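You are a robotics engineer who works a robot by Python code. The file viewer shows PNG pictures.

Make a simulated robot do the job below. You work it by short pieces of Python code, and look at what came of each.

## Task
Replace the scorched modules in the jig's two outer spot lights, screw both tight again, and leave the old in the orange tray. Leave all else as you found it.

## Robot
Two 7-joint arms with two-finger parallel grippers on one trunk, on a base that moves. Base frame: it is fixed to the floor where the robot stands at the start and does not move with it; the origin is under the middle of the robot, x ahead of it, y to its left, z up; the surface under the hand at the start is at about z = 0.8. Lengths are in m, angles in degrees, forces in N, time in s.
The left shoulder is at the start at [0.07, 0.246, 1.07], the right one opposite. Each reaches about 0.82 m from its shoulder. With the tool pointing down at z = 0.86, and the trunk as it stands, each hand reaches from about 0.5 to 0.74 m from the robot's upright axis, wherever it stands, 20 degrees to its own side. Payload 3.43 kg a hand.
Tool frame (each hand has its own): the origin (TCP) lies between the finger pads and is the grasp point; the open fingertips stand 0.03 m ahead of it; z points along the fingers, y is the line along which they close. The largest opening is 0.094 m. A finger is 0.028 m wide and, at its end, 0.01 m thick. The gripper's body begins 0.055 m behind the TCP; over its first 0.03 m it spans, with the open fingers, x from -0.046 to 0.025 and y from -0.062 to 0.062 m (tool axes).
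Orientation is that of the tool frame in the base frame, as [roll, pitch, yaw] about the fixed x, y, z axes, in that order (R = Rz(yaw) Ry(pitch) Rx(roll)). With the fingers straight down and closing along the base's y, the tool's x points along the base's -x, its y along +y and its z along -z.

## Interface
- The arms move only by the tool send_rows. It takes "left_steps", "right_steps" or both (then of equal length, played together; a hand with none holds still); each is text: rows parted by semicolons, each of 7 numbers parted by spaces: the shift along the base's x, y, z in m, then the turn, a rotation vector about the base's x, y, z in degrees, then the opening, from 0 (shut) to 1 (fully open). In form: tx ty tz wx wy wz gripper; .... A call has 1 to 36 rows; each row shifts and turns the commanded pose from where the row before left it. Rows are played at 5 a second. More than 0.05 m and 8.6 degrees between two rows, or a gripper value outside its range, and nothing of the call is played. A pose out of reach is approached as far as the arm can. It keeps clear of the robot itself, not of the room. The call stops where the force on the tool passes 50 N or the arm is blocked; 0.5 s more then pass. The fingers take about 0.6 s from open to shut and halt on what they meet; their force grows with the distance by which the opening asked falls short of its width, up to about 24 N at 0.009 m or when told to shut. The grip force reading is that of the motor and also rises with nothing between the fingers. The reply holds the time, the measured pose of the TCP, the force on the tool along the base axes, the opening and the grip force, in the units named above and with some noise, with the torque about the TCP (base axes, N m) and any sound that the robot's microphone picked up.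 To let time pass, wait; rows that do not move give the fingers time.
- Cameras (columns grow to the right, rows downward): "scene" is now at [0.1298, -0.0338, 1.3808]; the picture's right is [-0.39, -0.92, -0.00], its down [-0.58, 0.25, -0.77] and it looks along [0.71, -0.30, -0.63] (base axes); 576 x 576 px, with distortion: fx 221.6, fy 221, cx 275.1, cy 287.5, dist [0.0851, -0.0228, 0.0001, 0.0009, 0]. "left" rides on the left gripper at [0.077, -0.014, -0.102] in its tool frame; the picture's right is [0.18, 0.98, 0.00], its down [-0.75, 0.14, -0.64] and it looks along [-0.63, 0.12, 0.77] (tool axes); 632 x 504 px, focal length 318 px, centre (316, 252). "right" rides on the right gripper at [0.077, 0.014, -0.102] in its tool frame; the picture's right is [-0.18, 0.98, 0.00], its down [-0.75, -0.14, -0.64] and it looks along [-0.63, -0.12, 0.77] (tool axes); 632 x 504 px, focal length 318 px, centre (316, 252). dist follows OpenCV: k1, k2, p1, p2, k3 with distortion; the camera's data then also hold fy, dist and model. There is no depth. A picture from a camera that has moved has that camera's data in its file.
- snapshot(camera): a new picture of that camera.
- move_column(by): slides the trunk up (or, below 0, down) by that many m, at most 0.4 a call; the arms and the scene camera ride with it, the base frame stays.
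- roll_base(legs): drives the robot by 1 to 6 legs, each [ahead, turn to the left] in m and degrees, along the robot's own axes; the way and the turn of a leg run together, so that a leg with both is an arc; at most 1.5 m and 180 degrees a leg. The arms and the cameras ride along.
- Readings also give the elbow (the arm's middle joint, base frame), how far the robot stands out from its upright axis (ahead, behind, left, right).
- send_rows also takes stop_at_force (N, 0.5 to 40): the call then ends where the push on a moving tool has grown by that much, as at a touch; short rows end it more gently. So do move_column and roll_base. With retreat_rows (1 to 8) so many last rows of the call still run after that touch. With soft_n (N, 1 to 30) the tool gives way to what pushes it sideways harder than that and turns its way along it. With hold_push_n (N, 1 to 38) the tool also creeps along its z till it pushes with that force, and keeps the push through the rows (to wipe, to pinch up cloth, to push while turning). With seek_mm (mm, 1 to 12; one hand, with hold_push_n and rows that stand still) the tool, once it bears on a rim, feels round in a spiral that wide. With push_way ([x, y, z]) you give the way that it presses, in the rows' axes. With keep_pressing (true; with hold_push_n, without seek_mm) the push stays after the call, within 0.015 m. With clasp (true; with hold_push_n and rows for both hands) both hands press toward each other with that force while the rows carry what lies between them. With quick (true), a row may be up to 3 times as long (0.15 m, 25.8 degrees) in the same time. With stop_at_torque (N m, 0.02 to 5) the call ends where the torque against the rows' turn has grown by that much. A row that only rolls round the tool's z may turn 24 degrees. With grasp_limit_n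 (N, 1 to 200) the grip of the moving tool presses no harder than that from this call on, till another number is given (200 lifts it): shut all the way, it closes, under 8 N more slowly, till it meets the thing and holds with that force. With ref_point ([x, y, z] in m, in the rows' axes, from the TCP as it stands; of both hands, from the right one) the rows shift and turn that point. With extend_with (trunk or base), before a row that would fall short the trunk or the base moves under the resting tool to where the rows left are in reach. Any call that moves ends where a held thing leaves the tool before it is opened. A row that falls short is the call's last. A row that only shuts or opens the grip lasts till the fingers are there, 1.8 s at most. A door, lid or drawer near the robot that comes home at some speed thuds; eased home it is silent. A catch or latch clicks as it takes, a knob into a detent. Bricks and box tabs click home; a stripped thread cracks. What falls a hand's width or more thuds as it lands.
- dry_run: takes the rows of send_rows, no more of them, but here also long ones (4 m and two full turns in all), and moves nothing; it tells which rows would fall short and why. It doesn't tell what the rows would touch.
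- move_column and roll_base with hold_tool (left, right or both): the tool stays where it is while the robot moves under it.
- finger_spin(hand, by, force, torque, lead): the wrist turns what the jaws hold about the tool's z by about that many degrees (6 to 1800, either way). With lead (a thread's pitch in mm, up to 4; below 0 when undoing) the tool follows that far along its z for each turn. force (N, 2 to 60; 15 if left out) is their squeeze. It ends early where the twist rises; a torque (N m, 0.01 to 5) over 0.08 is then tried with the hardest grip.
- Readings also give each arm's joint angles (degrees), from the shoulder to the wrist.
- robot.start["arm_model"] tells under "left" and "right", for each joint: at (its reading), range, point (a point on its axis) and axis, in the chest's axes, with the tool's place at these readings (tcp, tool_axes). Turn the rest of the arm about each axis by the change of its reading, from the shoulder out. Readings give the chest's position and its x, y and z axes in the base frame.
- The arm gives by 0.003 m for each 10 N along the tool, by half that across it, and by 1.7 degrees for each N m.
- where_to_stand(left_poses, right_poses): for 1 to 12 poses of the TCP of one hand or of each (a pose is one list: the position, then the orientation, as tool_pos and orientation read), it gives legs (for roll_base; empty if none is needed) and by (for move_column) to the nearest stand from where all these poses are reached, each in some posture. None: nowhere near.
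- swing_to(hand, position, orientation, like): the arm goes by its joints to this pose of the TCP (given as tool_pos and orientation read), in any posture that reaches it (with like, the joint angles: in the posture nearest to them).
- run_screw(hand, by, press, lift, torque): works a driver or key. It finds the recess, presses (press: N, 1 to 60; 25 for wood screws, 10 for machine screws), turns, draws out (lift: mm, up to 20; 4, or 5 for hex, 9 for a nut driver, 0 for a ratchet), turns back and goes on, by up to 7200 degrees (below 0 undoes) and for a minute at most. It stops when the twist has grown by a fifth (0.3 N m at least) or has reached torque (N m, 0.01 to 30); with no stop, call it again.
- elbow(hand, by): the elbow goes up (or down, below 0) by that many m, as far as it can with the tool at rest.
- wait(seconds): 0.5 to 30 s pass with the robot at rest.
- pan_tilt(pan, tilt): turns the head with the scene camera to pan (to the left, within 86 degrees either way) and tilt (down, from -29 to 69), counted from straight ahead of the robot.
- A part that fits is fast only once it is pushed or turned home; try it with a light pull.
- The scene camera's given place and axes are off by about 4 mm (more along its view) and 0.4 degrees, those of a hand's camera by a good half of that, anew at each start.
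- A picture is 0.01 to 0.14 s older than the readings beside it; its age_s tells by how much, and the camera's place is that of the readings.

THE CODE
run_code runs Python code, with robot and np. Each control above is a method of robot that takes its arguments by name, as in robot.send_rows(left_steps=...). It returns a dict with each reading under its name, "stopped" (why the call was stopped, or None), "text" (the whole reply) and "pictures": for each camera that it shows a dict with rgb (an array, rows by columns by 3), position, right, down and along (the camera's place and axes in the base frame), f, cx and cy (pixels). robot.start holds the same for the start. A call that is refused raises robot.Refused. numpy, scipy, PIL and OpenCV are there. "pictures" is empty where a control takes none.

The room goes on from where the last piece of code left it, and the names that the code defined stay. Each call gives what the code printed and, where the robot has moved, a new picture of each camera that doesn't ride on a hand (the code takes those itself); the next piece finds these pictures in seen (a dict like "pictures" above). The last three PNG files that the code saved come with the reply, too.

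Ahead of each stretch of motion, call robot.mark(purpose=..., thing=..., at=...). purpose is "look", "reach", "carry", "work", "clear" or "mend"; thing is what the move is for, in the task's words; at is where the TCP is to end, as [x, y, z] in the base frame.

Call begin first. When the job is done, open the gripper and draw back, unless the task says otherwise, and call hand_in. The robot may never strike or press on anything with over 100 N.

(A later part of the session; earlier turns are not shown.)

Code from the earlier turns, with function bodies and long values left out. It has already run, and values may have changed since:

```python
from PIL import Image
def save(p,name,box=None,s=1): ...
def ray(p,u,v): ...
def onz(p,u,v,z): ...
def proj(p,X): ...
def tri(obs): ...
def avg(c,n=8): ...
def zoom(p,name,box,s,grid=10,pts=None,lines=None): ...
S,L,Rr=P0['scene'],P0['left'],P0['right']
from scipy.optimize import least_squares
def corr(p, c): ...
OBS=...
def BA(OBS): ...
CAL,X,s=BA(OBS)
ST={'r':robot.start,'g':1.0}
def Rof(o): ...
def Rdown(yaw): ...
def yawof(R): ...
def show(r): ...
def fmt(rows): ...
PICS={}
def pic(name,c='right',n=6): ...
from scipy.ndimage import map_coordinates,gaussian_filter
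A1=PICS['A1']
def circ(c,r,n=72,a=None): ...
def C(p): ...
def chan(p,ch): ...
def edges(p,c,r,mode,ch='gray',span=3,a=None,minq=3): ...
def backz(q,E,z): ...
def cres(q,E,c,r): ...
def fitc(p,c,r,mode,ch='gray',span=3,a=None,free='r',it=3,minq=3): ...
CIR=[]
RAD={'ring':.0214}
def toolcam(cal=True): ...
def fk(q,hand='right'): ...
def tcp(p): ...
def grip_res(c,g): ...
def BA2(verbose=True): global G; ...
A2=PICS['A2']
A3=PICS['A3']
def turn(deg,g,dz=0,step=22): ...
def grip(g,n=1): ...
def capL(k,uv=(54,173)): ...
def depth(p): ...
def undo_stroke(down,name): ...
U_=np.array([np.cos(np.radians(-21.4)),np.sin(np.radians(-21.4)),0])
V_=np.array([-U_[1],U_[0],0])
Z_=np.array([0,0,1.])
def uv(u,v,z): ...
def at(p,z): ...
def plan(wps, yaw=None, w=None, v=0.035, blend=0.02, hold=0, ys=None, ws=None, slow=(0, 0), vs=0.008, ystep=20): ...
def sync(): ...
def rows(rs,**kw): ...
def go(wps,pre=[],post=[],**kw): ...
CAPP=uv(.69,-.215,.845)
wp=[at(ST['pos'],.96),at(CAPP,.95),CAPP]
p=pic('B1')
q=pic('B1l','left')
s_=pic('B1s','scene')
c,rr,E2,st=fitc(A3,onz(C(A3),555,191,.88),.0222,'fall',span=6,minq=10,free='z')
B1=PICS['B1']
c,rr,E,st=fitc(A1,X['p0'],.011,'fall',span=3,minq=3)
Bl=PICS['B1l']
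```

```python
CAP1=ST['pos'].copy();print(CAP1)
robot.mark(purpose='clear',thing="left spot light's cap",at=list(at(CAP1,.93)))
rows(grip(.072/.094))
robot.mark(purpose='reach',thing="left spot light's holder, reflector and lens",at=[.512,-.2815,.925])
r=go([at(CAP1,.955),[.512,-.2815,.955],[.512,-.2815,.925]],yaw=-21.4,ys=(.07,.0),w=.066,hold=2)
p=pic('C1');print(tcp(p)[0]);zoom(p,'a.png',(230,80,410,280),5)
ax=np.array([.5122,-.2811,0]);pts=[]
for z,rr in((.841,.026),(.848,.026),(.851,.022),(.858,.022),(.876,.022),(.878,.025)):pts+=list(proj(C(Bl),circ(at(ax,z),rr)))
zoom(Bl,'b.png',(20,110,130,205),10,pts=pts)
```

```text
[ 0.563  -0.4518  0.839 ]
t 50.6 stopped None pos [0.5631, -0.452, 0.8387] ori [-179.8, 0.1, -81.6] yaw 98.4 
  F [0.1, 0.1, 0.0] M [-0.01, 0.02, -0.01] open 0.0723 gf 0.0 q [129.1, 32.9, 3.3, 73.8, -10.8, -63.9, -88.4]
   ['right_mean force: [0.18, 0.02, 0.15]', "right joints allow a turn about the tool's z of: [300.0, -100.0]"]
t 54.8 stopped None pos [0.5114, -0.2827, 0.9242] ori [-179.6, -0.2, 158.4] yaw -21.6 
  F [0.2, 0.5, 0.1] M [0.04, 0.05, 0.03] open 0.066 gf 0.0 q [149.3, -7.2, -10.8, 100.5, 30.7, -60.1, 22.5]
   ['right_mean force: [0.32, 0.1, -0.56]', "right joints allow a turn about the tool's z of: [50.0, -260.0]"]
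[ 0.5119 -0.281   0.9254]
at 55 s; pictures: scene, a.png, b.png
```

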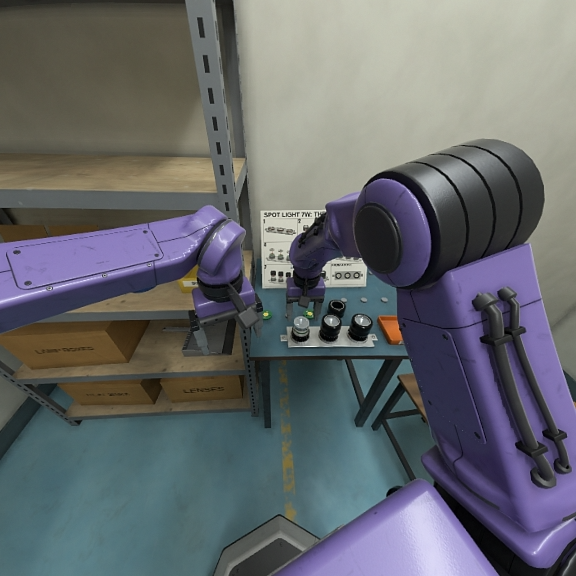

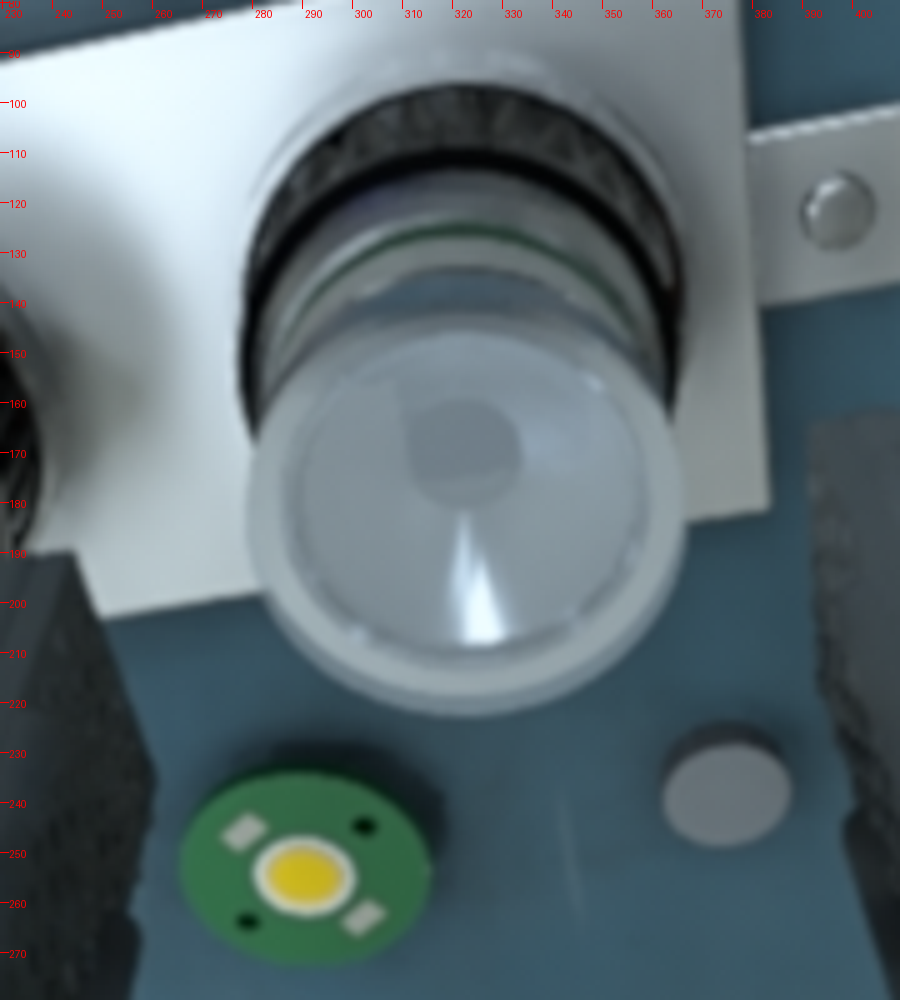

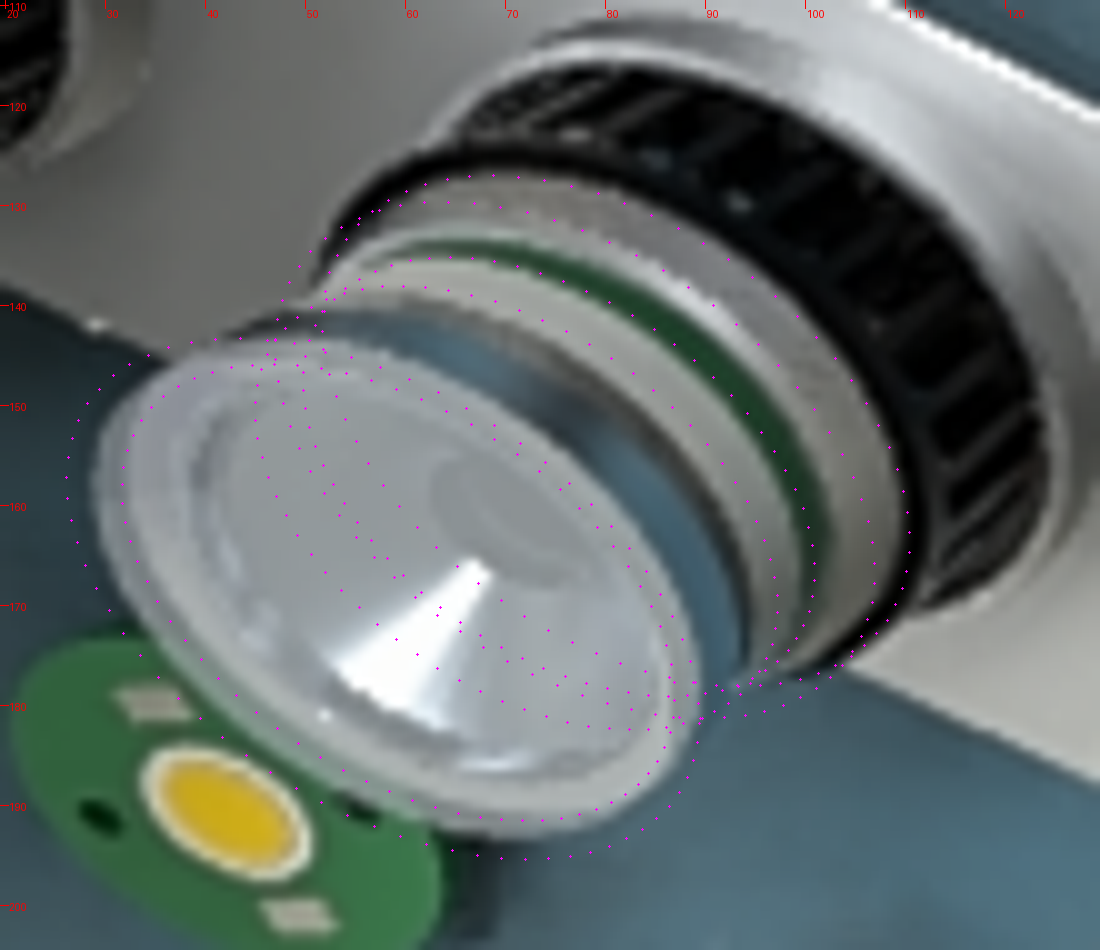

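```python
C1=PICS['C1']
print('m2 top',fitc(C1,X['m2']-[0,0,.001],.022,'fall','gr',a=np.arange(-130,70,5),minq=2)[::3],fitc(C1,X['m2']-[0,0,.001],.022,'fall','gr',a=np.arange(-130,70,5),minq=2)[1])
c,rr,E,st=fitc(C1,X['m2'],.006,'fall','yellow');print('led',c,rr,st)
c,rr,E,st=fitc(C1,X['p0'],.011,'fall');print('p0',c,rr,st)
print('holes',onz(C(C1),302.3,244.7,.812),onz(C(C1),279,263.8,.812))
print('jfl',onz(C(C1),383.7,181.5,X['jfl'][2]),X['jfl'])
def azim(p,c):
    d=p['position']-c;return np.degrees(np.arctan2(d[1],d[0]))
def fitzr(p,axy,z,r,mode,ch='gray',side='near',half=65,span=2.5,fixr=False):
    a=azim(p,at(axy,z))+(0 if side=='near' else 180)+np.arange(-half,half+1,4)
    for k in range(3):
        E=edges(p,at(axy,z),r,mode,ch,span if k==0 else 1.5,a,1.5)
        s=least_squares(lambda x:np.r_[cres(C(p),E,at(axy,x[0]),x[1]),(x[1]-r)*1e5*fixr],[z,r],loss='soft_l1',f_scale=.3,x_scale=.001);z,r=s.x
    return round(z,4),round(r,4),len(E),round(s.fun.std(),2)
for p,axy in((Bl,[.5122,-.2811]),(C1,[.5122,-.2805])):
    print('lens top far',fitzr(p,axy,.877,.0235,'fall',side='far',half=80,span=3))
    print('collar bottom',fitzr(p,axy,.84,.025,'fall'))
    print('mod bottom',fitzr(p,axy,.847,.022,'rise',half=55),fitzr(p,axy,.847,.022,'rise',half=55,fixr=True))
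    print('holder bottom',fitzr(p,axy,.851,.022,'fall',half=55))
    print('holder top',fitzr(p,axy,.861,.0225,'rise',half=55))
    print('lens bottom near',fitzr(p,axy,.874,.0235,'fall',half=65))
im=C1['rgb'][105:230,265:380].astype(float);im=np.clip((im+1.5*(im-gaussian_filter(im,(1.5,1.5,0)))-40)*1.7,0,255).astype(np.uint8)
Image.fromarray(im).resize((920,1000),Image.BICUBIC).save('a.png')
zoom(B1,'b.png',(0,310,60,430),8,grid=0);zoom(L,'c.png',(8,340,55,395),16,grid=0)
```

```text
m2 top (array([ 0.586 , -0.3578,  0.8118]), (40, 0.12)) 0.02232994395900996
led [ 0.5857 -0.3576  0.8128] 0.006184455874759402 (72, 0.05)
p0 [ 0.6123 -0.2868  0.8079] 0.010986918913264936 (72, 0.1)
holes [ 0.582  -0.3424  0.812 ] [ 0.5895 -0.373   0.812 ]
jfl [ 0.5651 -0.2574  0.8092] [ 0.564  -0.2582  0.8092]
lens top far (np.float64(0.8774), np.float64(0.0232), 41, np.float64(0.27))
collar bottom (np.float64(0.8377), np.float64(0.0243), 33, np.float64(0.53))
mod bottom (np.float64(0.8456), np.float64(0.0212), 28, np.float64(0.19)) (np.float64(0.8468), np.float64(0.022), 28, np.float64(0.26))
holder bottom (np.float64(0.8517), np.float64(0.0214), 28, np.float64(0.42))
holder top (np.float64(0.86), np.float64(0.0212), 28, np.float64(0.43))
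lens bottom near (np.float64(0.8733), np.float64(0.0231), 33, np.float64(0.29))
lens top far (np.float64(0.8768), np.float64(0.0241), 37, np.float64(0.44))
collar bottom (np.float64(0.8382), np.float64(0.0248), 33, np.float64(0.17))
mod bottom (np.float64(0.8522), np.float64(0.0233), 28, np.float64(0.53)) (np.float64(0.8477), np.float64(0.022), 23, np.float64(0.14))
holder bottom (np.float64(0.8521), np.float64(0.0219), 28, np.float64(0.11))
holder top (np.float64(0.8601), np.float64(0.0217), 24, np.float64(0.35))
lens bottom near (np.float64(0.8746), np.float64(0.0234), 23, np.float64(0.57))
at 55 s; pictures: a.png, b.png, c.png
```

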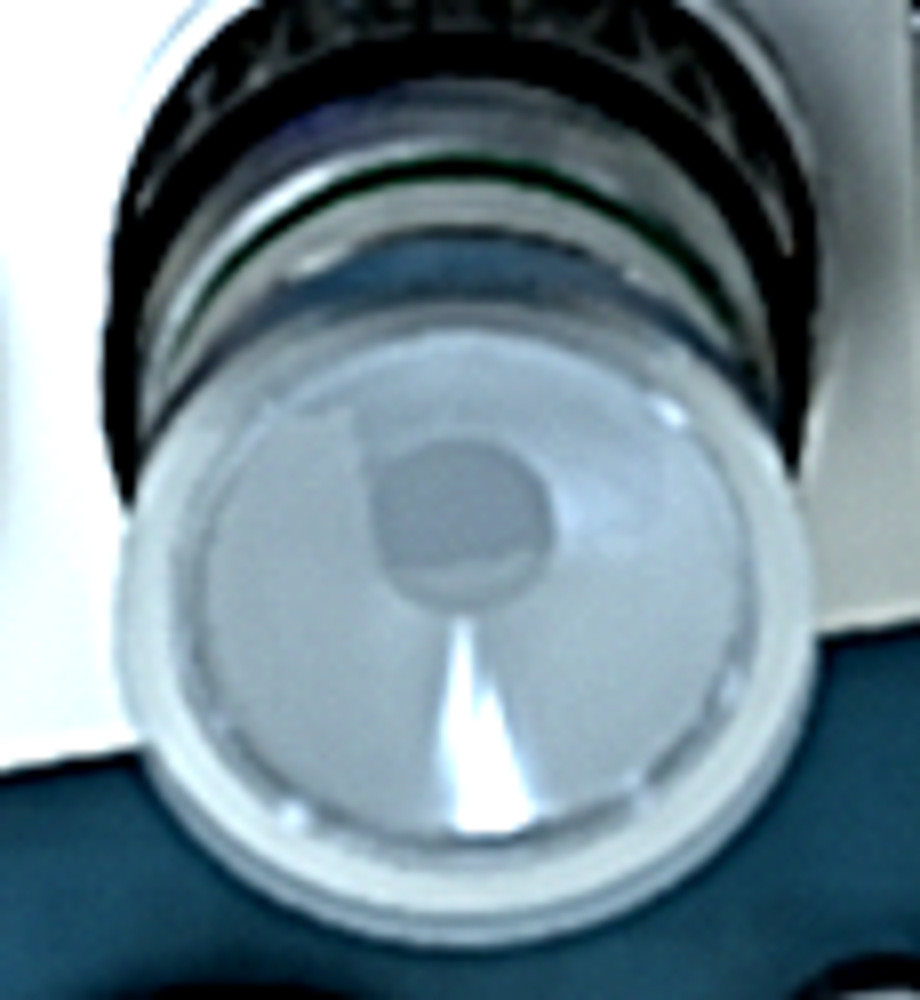

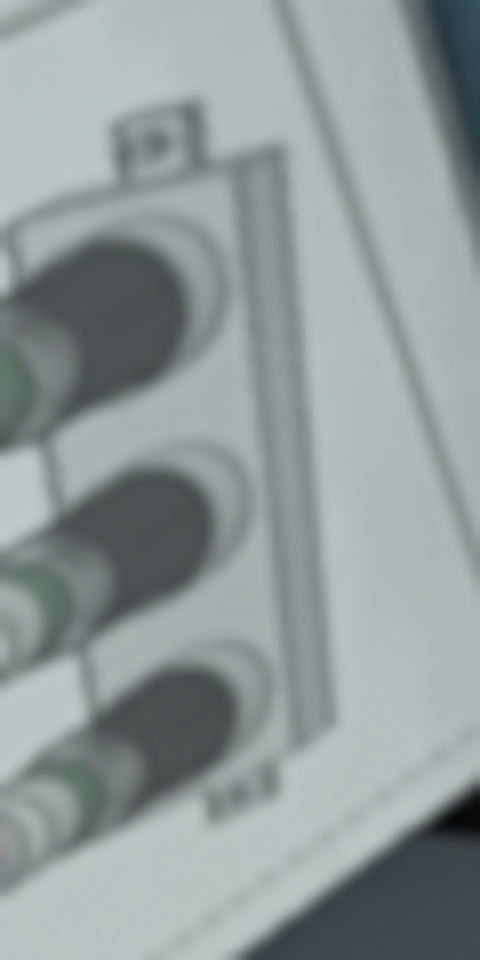

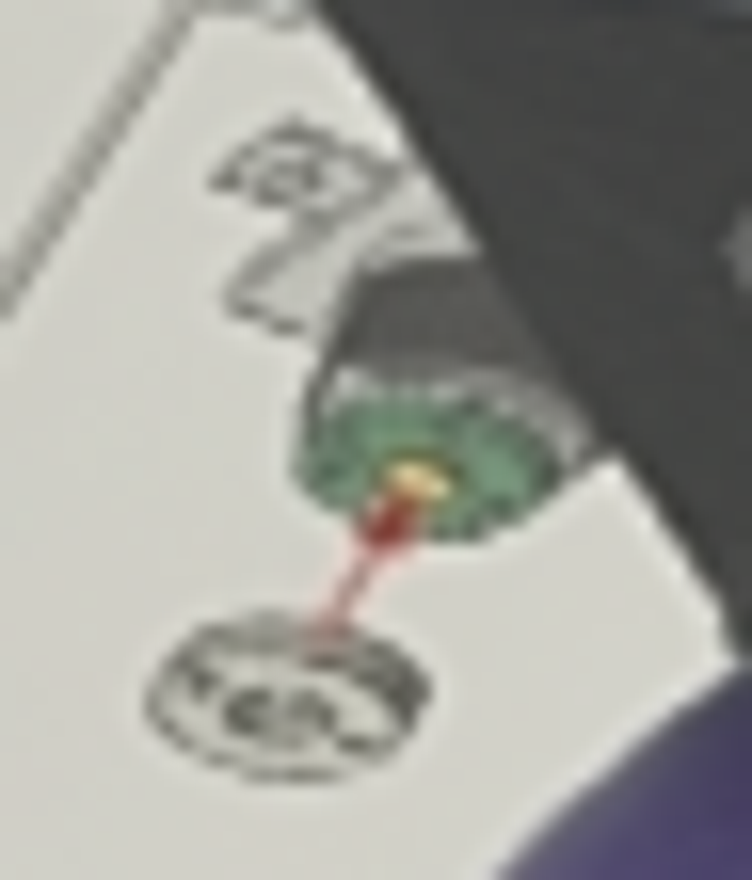

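```python
def lens(p,c0,z=.877):
    y=yawof(tcp(p)[1]);c,rr,E,st=fitc(p,at(c0,z),.0235,'fall',span=4,a=y-10+np.arange(-85,86,4),minq=2);return c,rr,E,st
def collar(p,c0,z=.8382):
    y=yawof(tcp(p)[1]);c=at(c0,z)
    for k in range(3):
        E=edges(p,c,.0249,'fall','gray',4 if k==0 else 2,y+170+np.arange(-75,76,3),3)
        s=least_squares(lambda x:cres(C(p),E,at(x,z),.0249),c[:2],loss='cauchy',f_scale=.5,x_scale=.001);c=at(s.x,z)
    return c,len(E),s.fun.std()
c,rr,E,st=lens(C1,X['LL']);print(c,rr,st,collar(C1,X['LL']),tcp(C1)[0],tcp(C1)[1].as_euler('xyz',degrees=True))
tgt=at(ST['pos']+c-tcp(C1)[0],.8945);print(tgt)
robot.mark(purpose='reach',thing="left spot light's reflector and lens",at=list(tgt))
r=go([tgt],w=.058,v=.015,hold=2)
p=pic('C2');c,rr,E,st=lens(p,X['LL']);print(c-tcp(p)[0],rr,st,collar(p,X['LL'])[0]-tcp(p)[0],tcp(p)[0])
zoom(p,'a.png',(210,90,430,290),5,pts=E);q=pic('C2l','left');zoom(q,'b.png',(0,90,150,230),7)
```

```text
[ 0.5129 -0.2804  0.877 ] 0.023455640988495386 (39, 0.09) (array([ 0.5122, -0.2807,  0.8382]), 51, np.float64(0.18927592627980994)) [ 0.5119 -0.281   0.9254] [-179.5528   -0.2698  158.5323]
[ 0.513  -0.2809  0.8945]
t 56.0 stopped None pos [0.512, -0.2825, 0.8953] ori [-179.6, -0.2, 158.4] yaw -21.6 
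  F [-1.0, -0.1, 0.1] M [0.0, 0.0, 0.01] open 0.0591 gf 0.0 q [145.7, -6.9, -10.4, 100.8, 30.0, -55.3, 20.8]
   ['right_mean force: [0.02, -0.17, -0.26]', "right joints allow a turn about the tool's z of: [50.0, -260.0]"]
[ 0.0001 -0.0001 -0.0178] 0.02333660303870138 (43, 0.16) [-0.0008 -0.0002 -0.0566] [ 0.5122 -0.2802  0.8948]
at 56 s; pictures: scene, a.png, b.png
```

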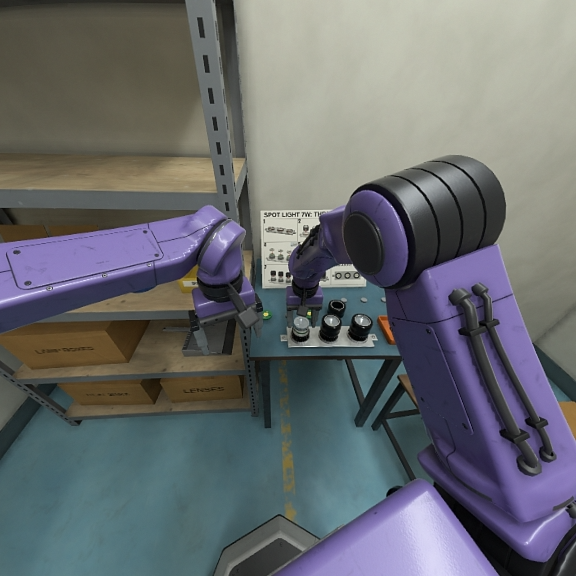

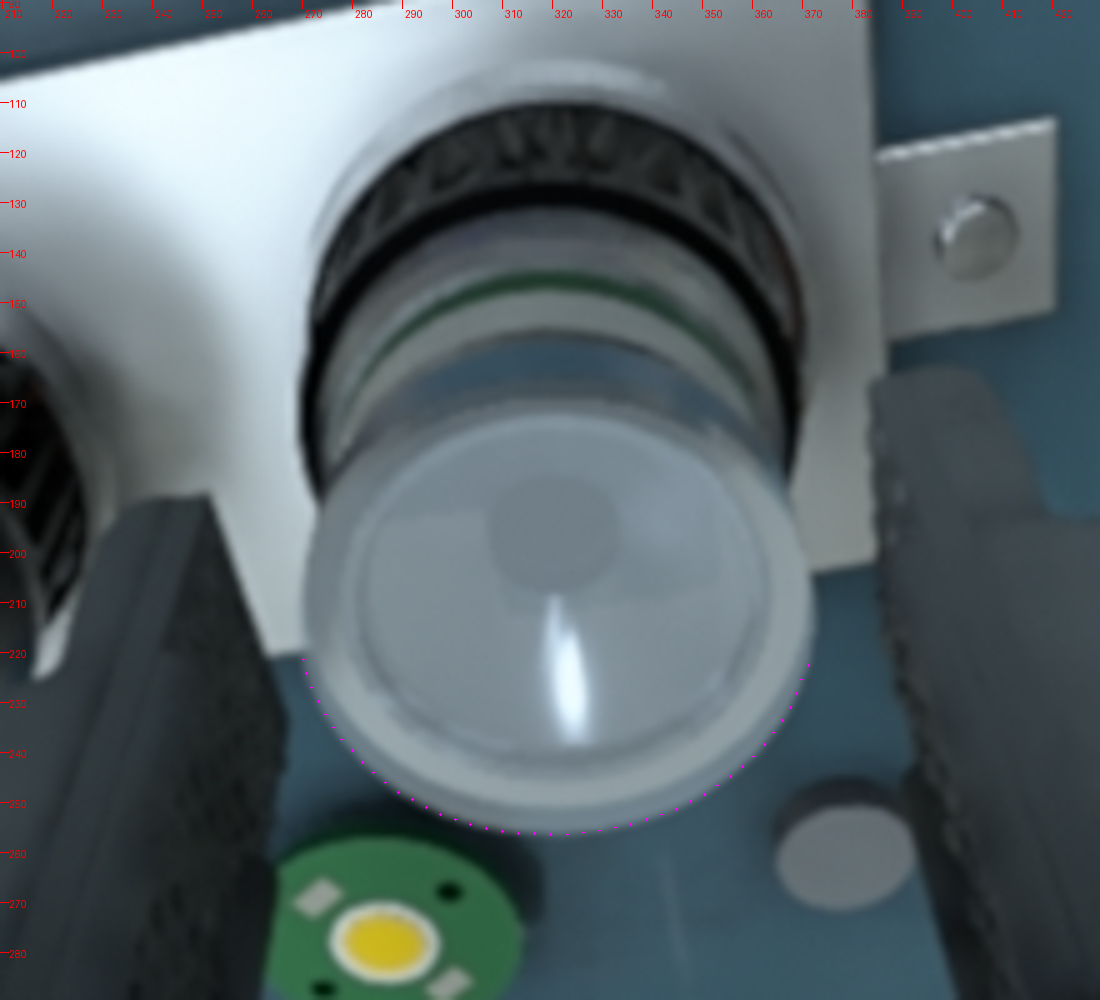

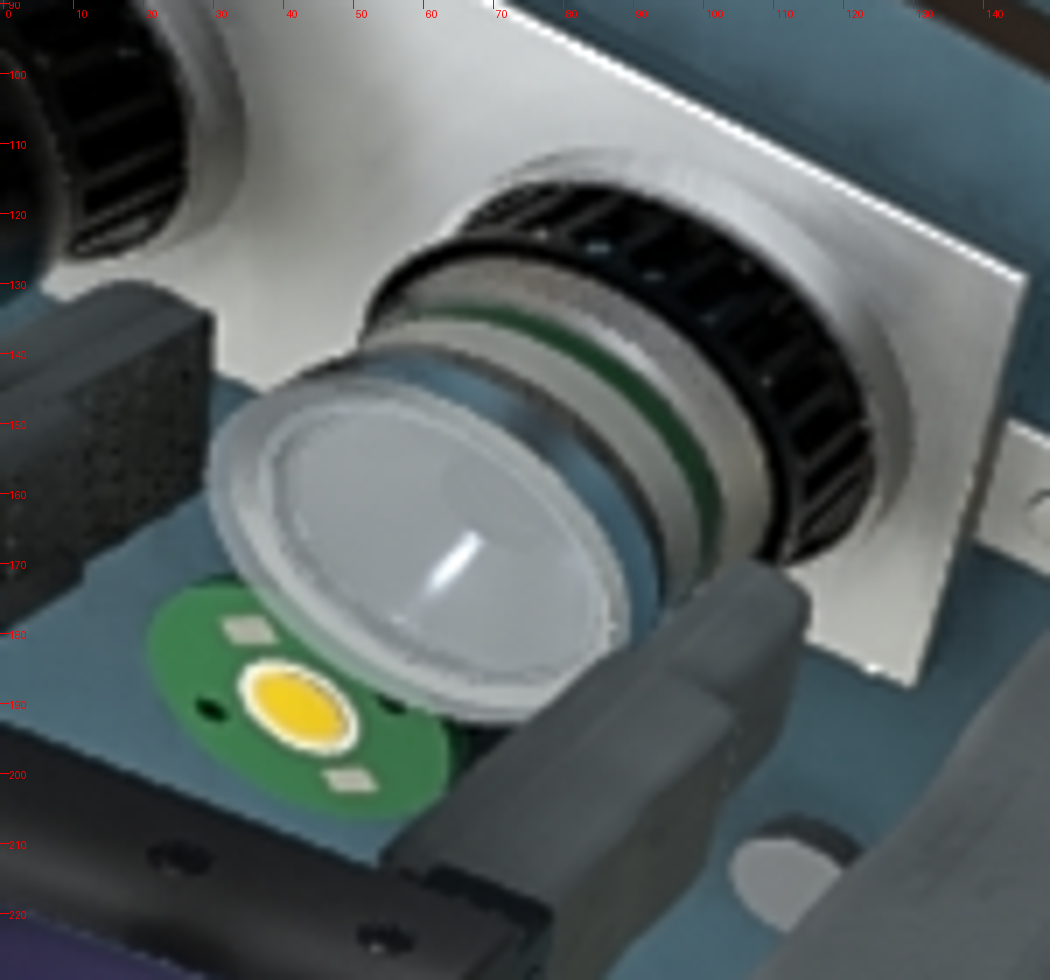

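```python
REF_L=ST['pos'].copy()
r=rows(grip(0,1)+grip(0,2),grasp_limit_n=7)
p=pic('C3');print(tcp(p)[0])
robot.mark(purpose='carry',thing="left spot light's reflector and lens",at=list(uv(.745,-.08,.835)))
r=go([at(REF_L,.92)],v=.012,slow=(.008,0),vs=.004,hold=1)
p=pic('C4');zoom(p,'a.png',(210,90,430,290),5);q=pic('C4l','left');zoom(q,'b.png',(0,90,150,230),7);s_=pic('C4s','scene');zoom(s_,'c.png',(270,290,350,355),12)
```

```text
t 57.8 stopped None pos [0.5123, -0.2827, 0.8948] ori [-179.6, -0.2, 158.4] yaw -21.6 
  F [-0.1, 0.3, -0.8] M [0.05, -0.01, 0.0] open 0.0456 gf 5.5 q [145.5, -6.8, -10.5, 100.7, 30.0, -55.3, 20.8]
   ['right_mean force: [-0.21, 0.07, 0.16]', "right joints allow a turn about the tool's z of: [50.0, -260.0]"]
[ 0.5125 -0.2804  0.8944]
t 59.5 stopped None pos [0.5127, -0.2821, 0.9185] ori [-179.6, -0.2, 158.4] yaw -21.6 
  F [-0.3, -0.3, -0.2] M [-0.01, 0.01, 0.02] open 0.0456 gf 4.7 q [148.5, -6.9, -10.6, 100.2, 30.3, -59.3, 22.5]
   ["right joints allow a turn about the tool's z of: [50.0, -260.0]"]
at 59 s; pictures: scene, a.png, b.png, c.png
```

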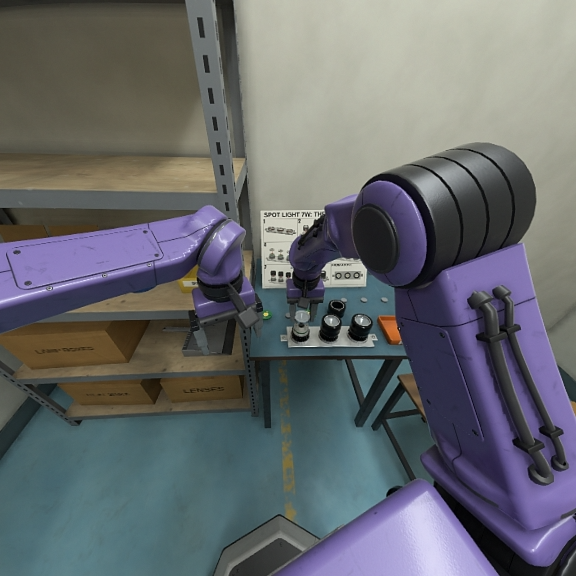

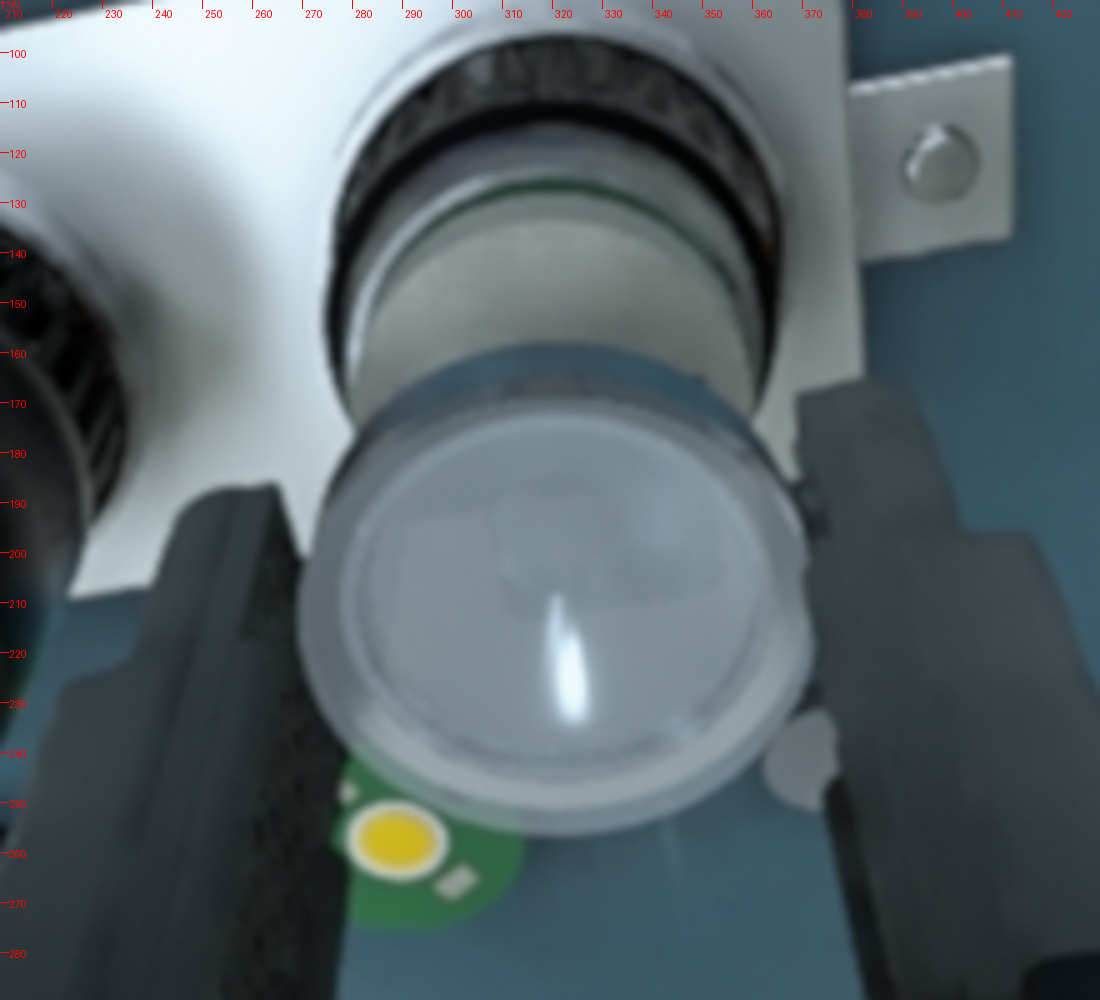

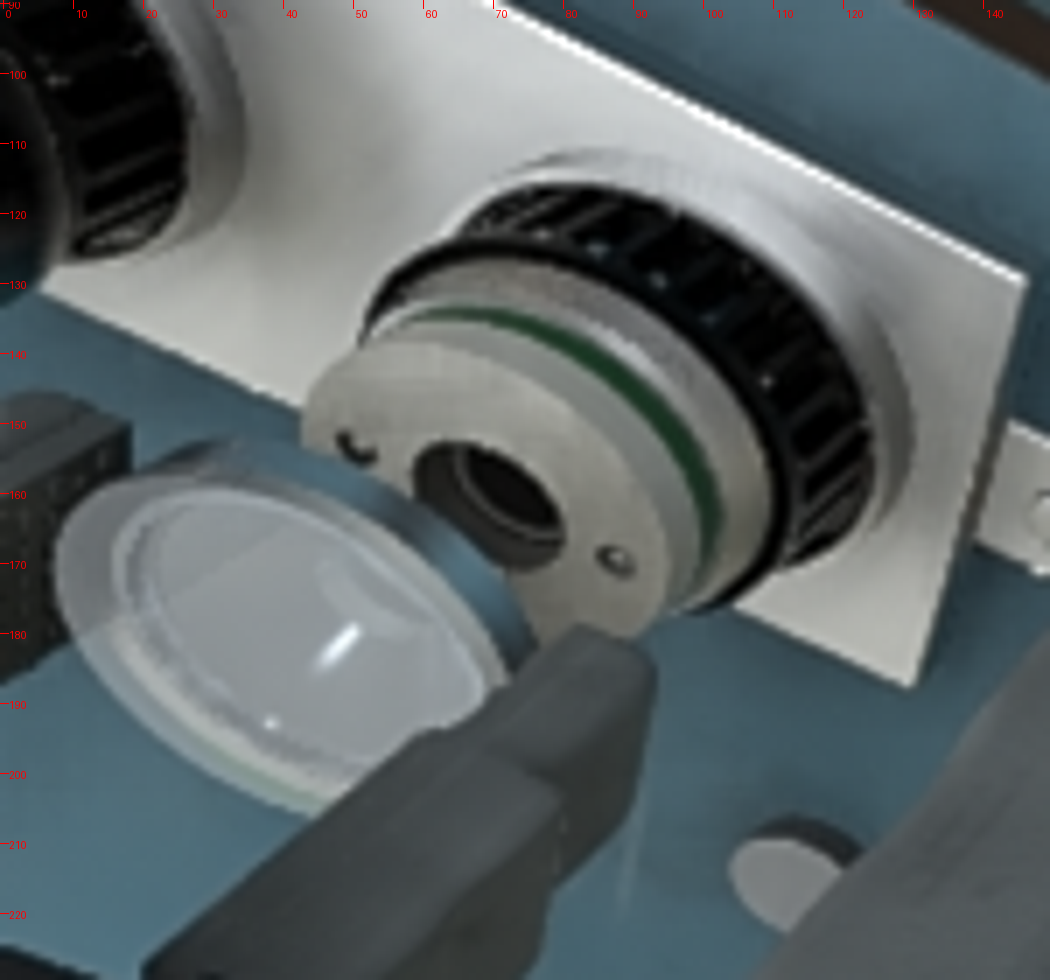

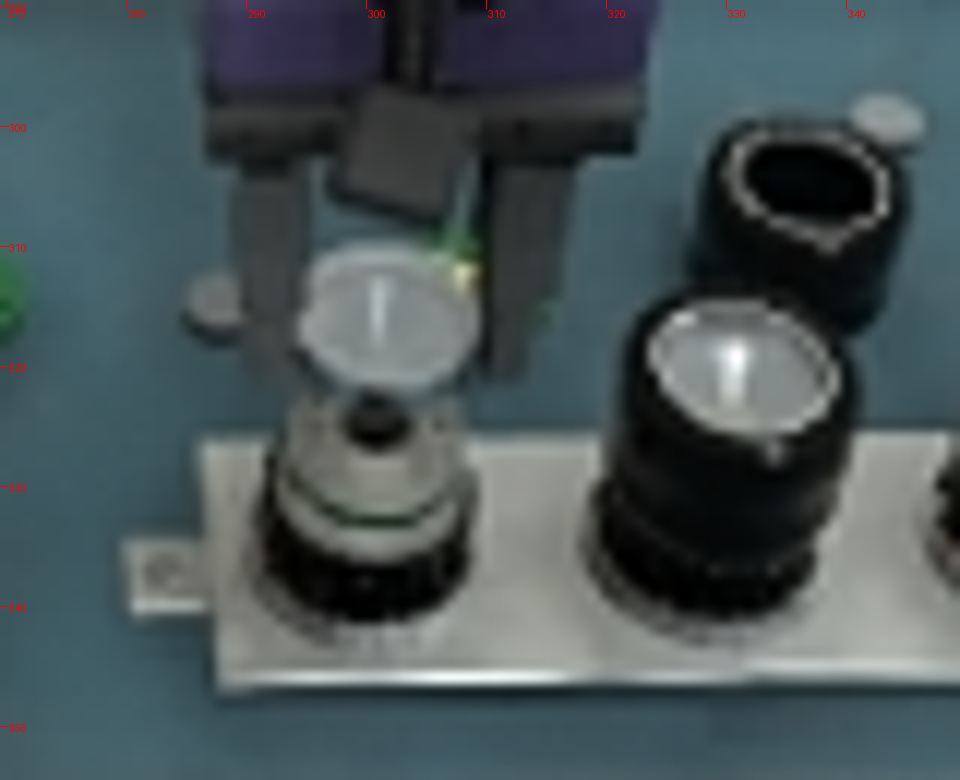

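```python
RP=uv(.745,-.085,.846)
r=go([at(RP,.92),RP],v=.03,blend=.04)
r=rows([[0,0,-.001,0,0,0,0]]*13,stop_at_force=1.8)
p=pic('D1');c,rr,E,st=lens(p,tcp(p)[0],tcp(p)[0][2]-.0175);print(c-tcp(p)[0],rr,st,tcp(p)[0])
save(p,'a.png',s=2);s_=pic('D1s','scene');zoom(s_,'c.png',(255,270,335,335),12);q=pic('D1l','left');zoom(q,'b.png',(30,105,135,195),10)
```

```text
t 62.0 stopped None pos [0.6626, -0.3525, 0.8464] ori [-179.6, -0.3, 158.4] yaw -21.6 
  F [0.0, 0.4, 0.3] M [0.01, -0.03, 0.01] open 0.0456 gf 4.7 q [109.6, 5.9, -11.7, 42.7, 32.1, -79.9, 31.1]
   ["right joints allow a turn about the tool's z of: [150.0, -220.0]"]
t 64.5 stopped stopped in row 10 (right hand): the force on the tool changed by as much as was asked; the commanded pose now lies on the row's line, as far along as the tool got pos [0.6634, -0.3526, 0.8393] ori [-179.6, -0.2, 158.4] yaw -21.6 
  F [-0.2, -0.4, 0.2] M [-0.03, 0.0, 0.01] open 0.0456 gf 6.1 q [108.3, 6.1, -11.5, 41.6, 32.1, -79.7, 31.1]
   ["right joints allow a turn about the tool's z of: [150.0, -220.0]", "stopped in row 10 (right hand): the force on the tool changed by as much as was asked; the commanded pose now lies on the row's line, as far along as the tool got"]
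[-0.0002  0.0003 -0.0175] 0.023596590762577457 (43, 0.11) [ 0.6634 -0.3516  0.839 ]
at 64 s; pictures: scene, a.png, c.png, b.png
```

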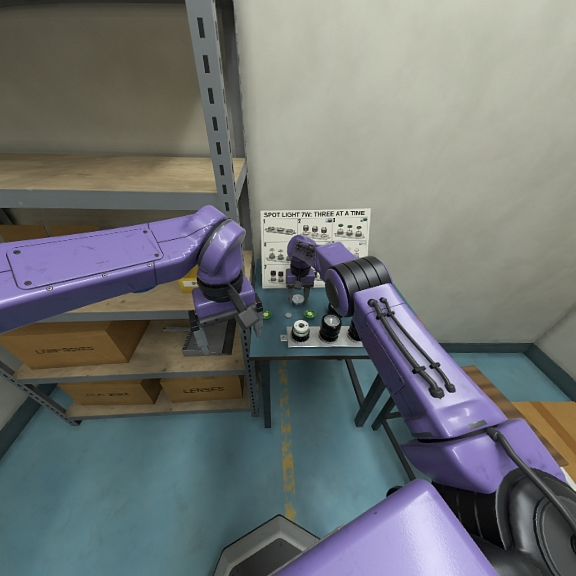

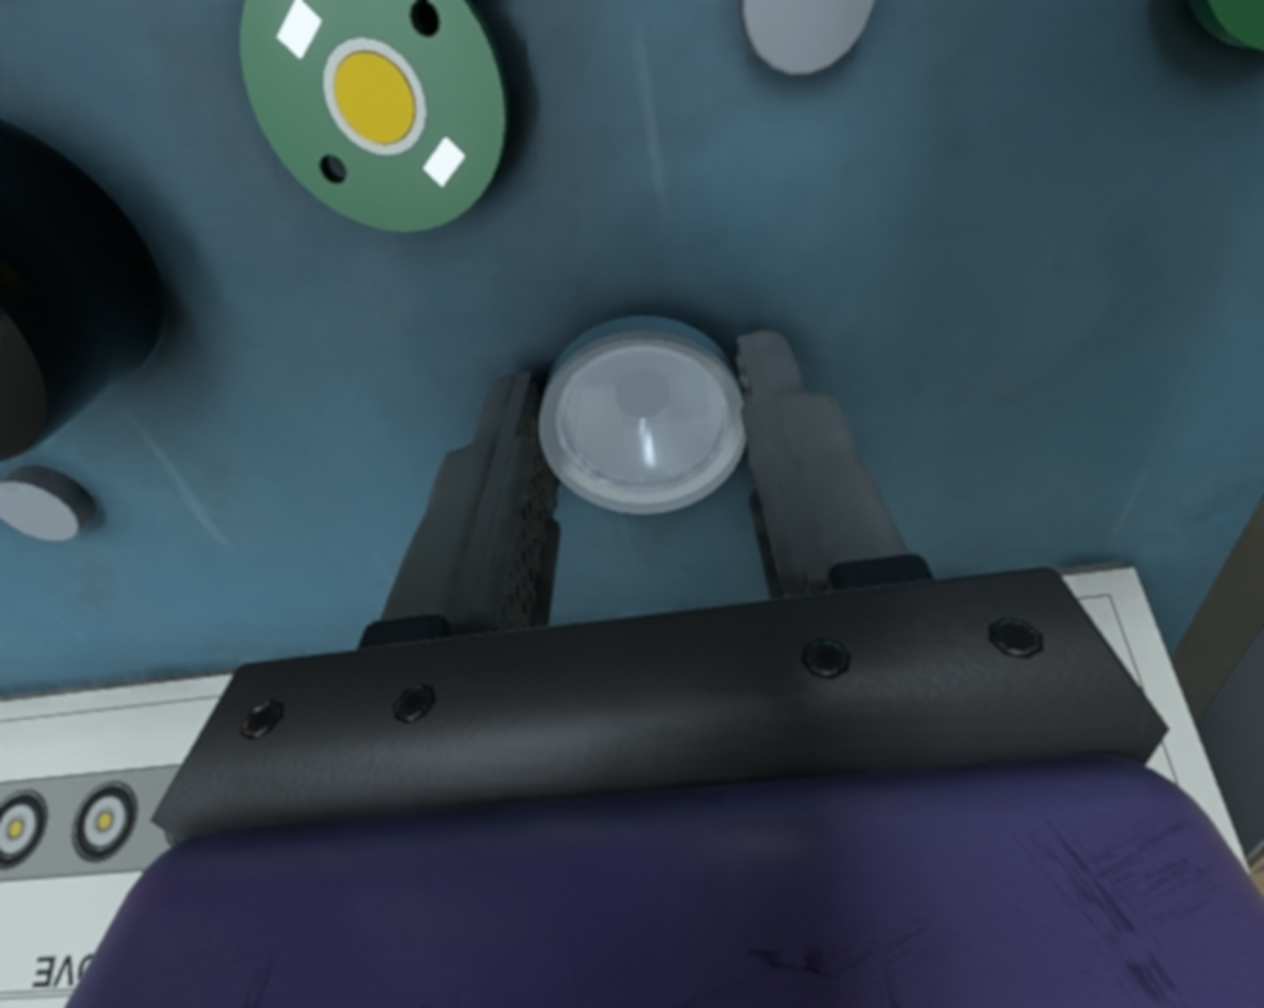

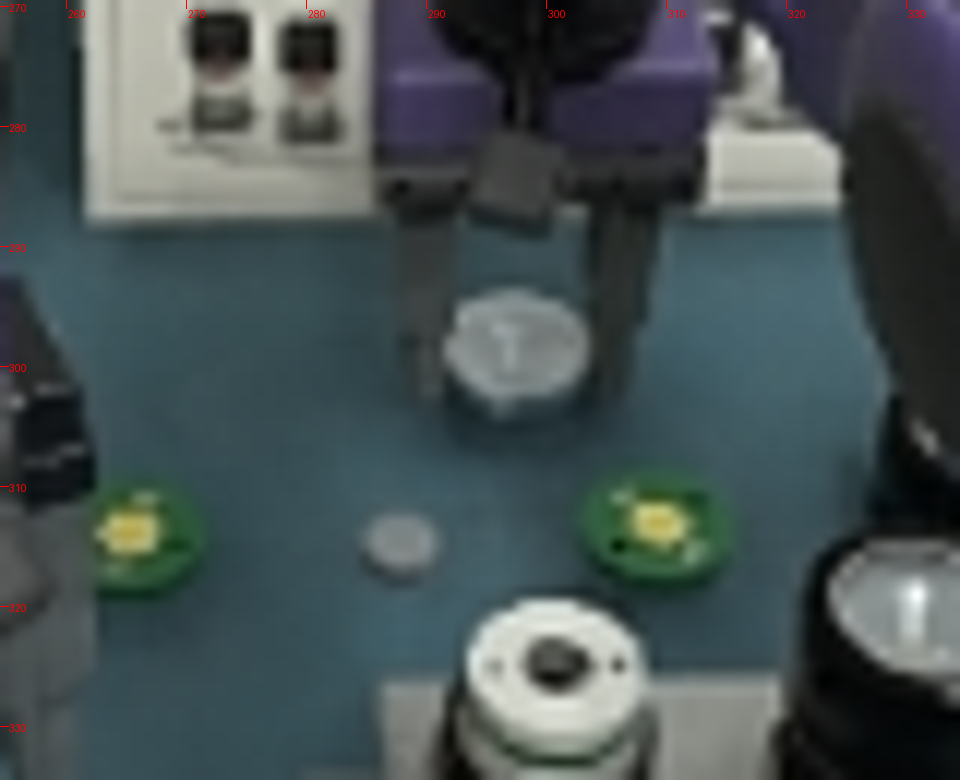

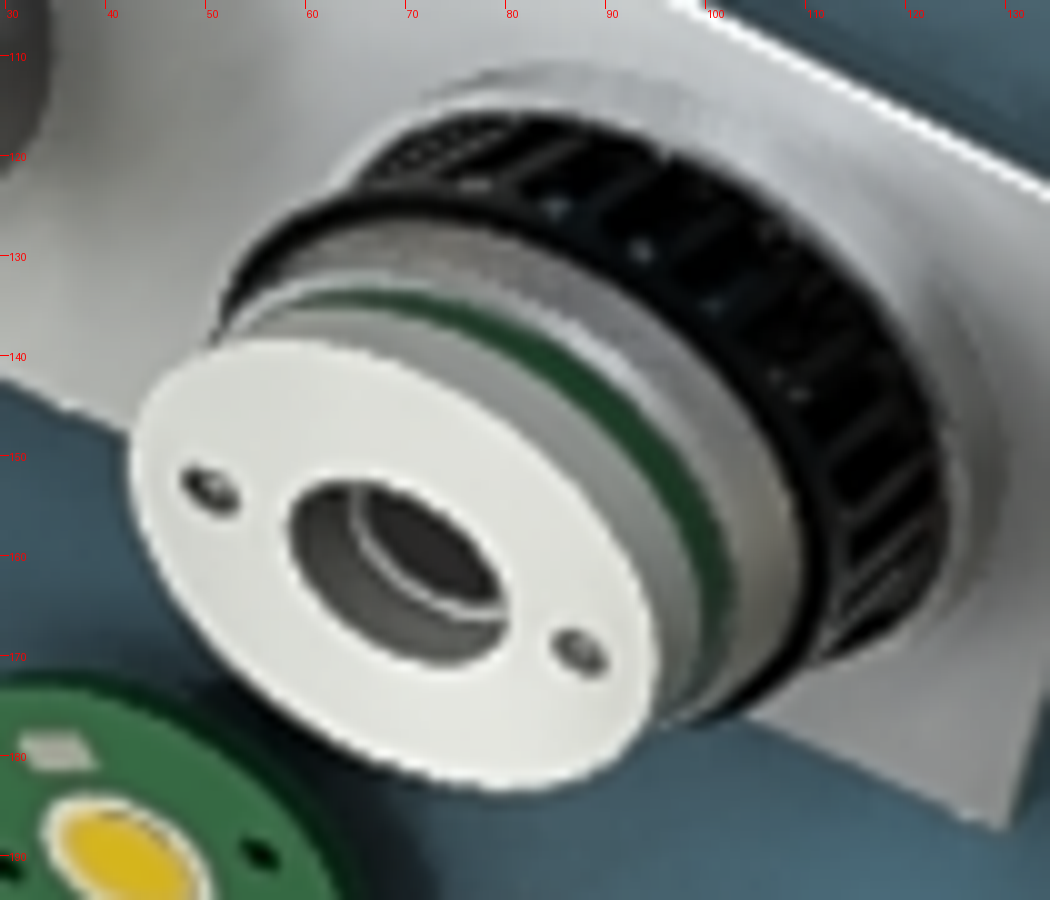

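```python
RP1=at(RP,.839);ST['pos']=RP1.copy()
robot.mark(purpose='clear',thing="left spot light's reflector and lens",at=list(at(RP1,.9)))
rows(grip(.058/.094))
robot.mark(purpose='reach',thing="left spot light's holder",at=[.5126,-.281,.884])
r=go([at(RP1,.915),[.5126,-.281,.915],[.5126,-.281,.897]],hold=2,slow=(.015,0),blend=.035)
p=pic('E1');t=tcp(p)[0];print(t)
c,rr,E,st=fitc(p,at(X['LL'],.860),.0218,'fall',span=4,minq=2);print(c,c-t,rr,st)
c2,rr,E2,st=fitc(p,c,.009,'rise',span=3,minq=2);print(c2-t,rr,st,collar(p,X['LL'])[0]-t)
zoom(p,'a.png',(210,90,430,290),5,pts=E);s_=pic('E1s','scene');zoom(s_,'c.png',(255,270,335,335),8)
```

```text
t 65.0 stopped None pos [0.6625, -0.3527, 0.8385] ori [-179.6, -0.3, 158.4] yaw -21.6 
  F [-0.5, -0.5, 0.4] M [0.01, 0.02, 0.01] open 0.0578 gf 0.0 q [108.5, 6.0, -11.6, 42.2, 32.0, -79.3, 30.9]
   ['right_mean force: [-0.15, 0.46, 0.12]', "right joints allow a turn about the tool's z of: [150.0, -220.0]"]
t 67.7 stopped None pos [0.5122, -0.2817, 0.8979] ori [-179.7, -0.1, 158.6] yaw -21.4 
  F [0.5, 0.5, 0.3] M [0.04, 0.0, 0.0] open 0.0578 gf 0.0 q [146.3, -5.1, -9.1, 100.8, 27.0, -55.0, 22.8]
   ['right_mean force: [0.13, 0.15, 0.06]', "right joints allow a turn about the tool's z of: [60.0, -260.0]"]
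[ 0.513  -0.2795  0.8971]
[ 0.5125 -0.2801  0.86  ] [-0.0005 -0.0006 -0.0371] 0.022317615615352764 (56, 0.1)
[-0.0004 -0.0006 -0.0371] 0.009171755646458862 (72, 0.12) [-0.001  -0.0005 -0.0589]
at 68 s; pictures: scene, a.png, c.png
```

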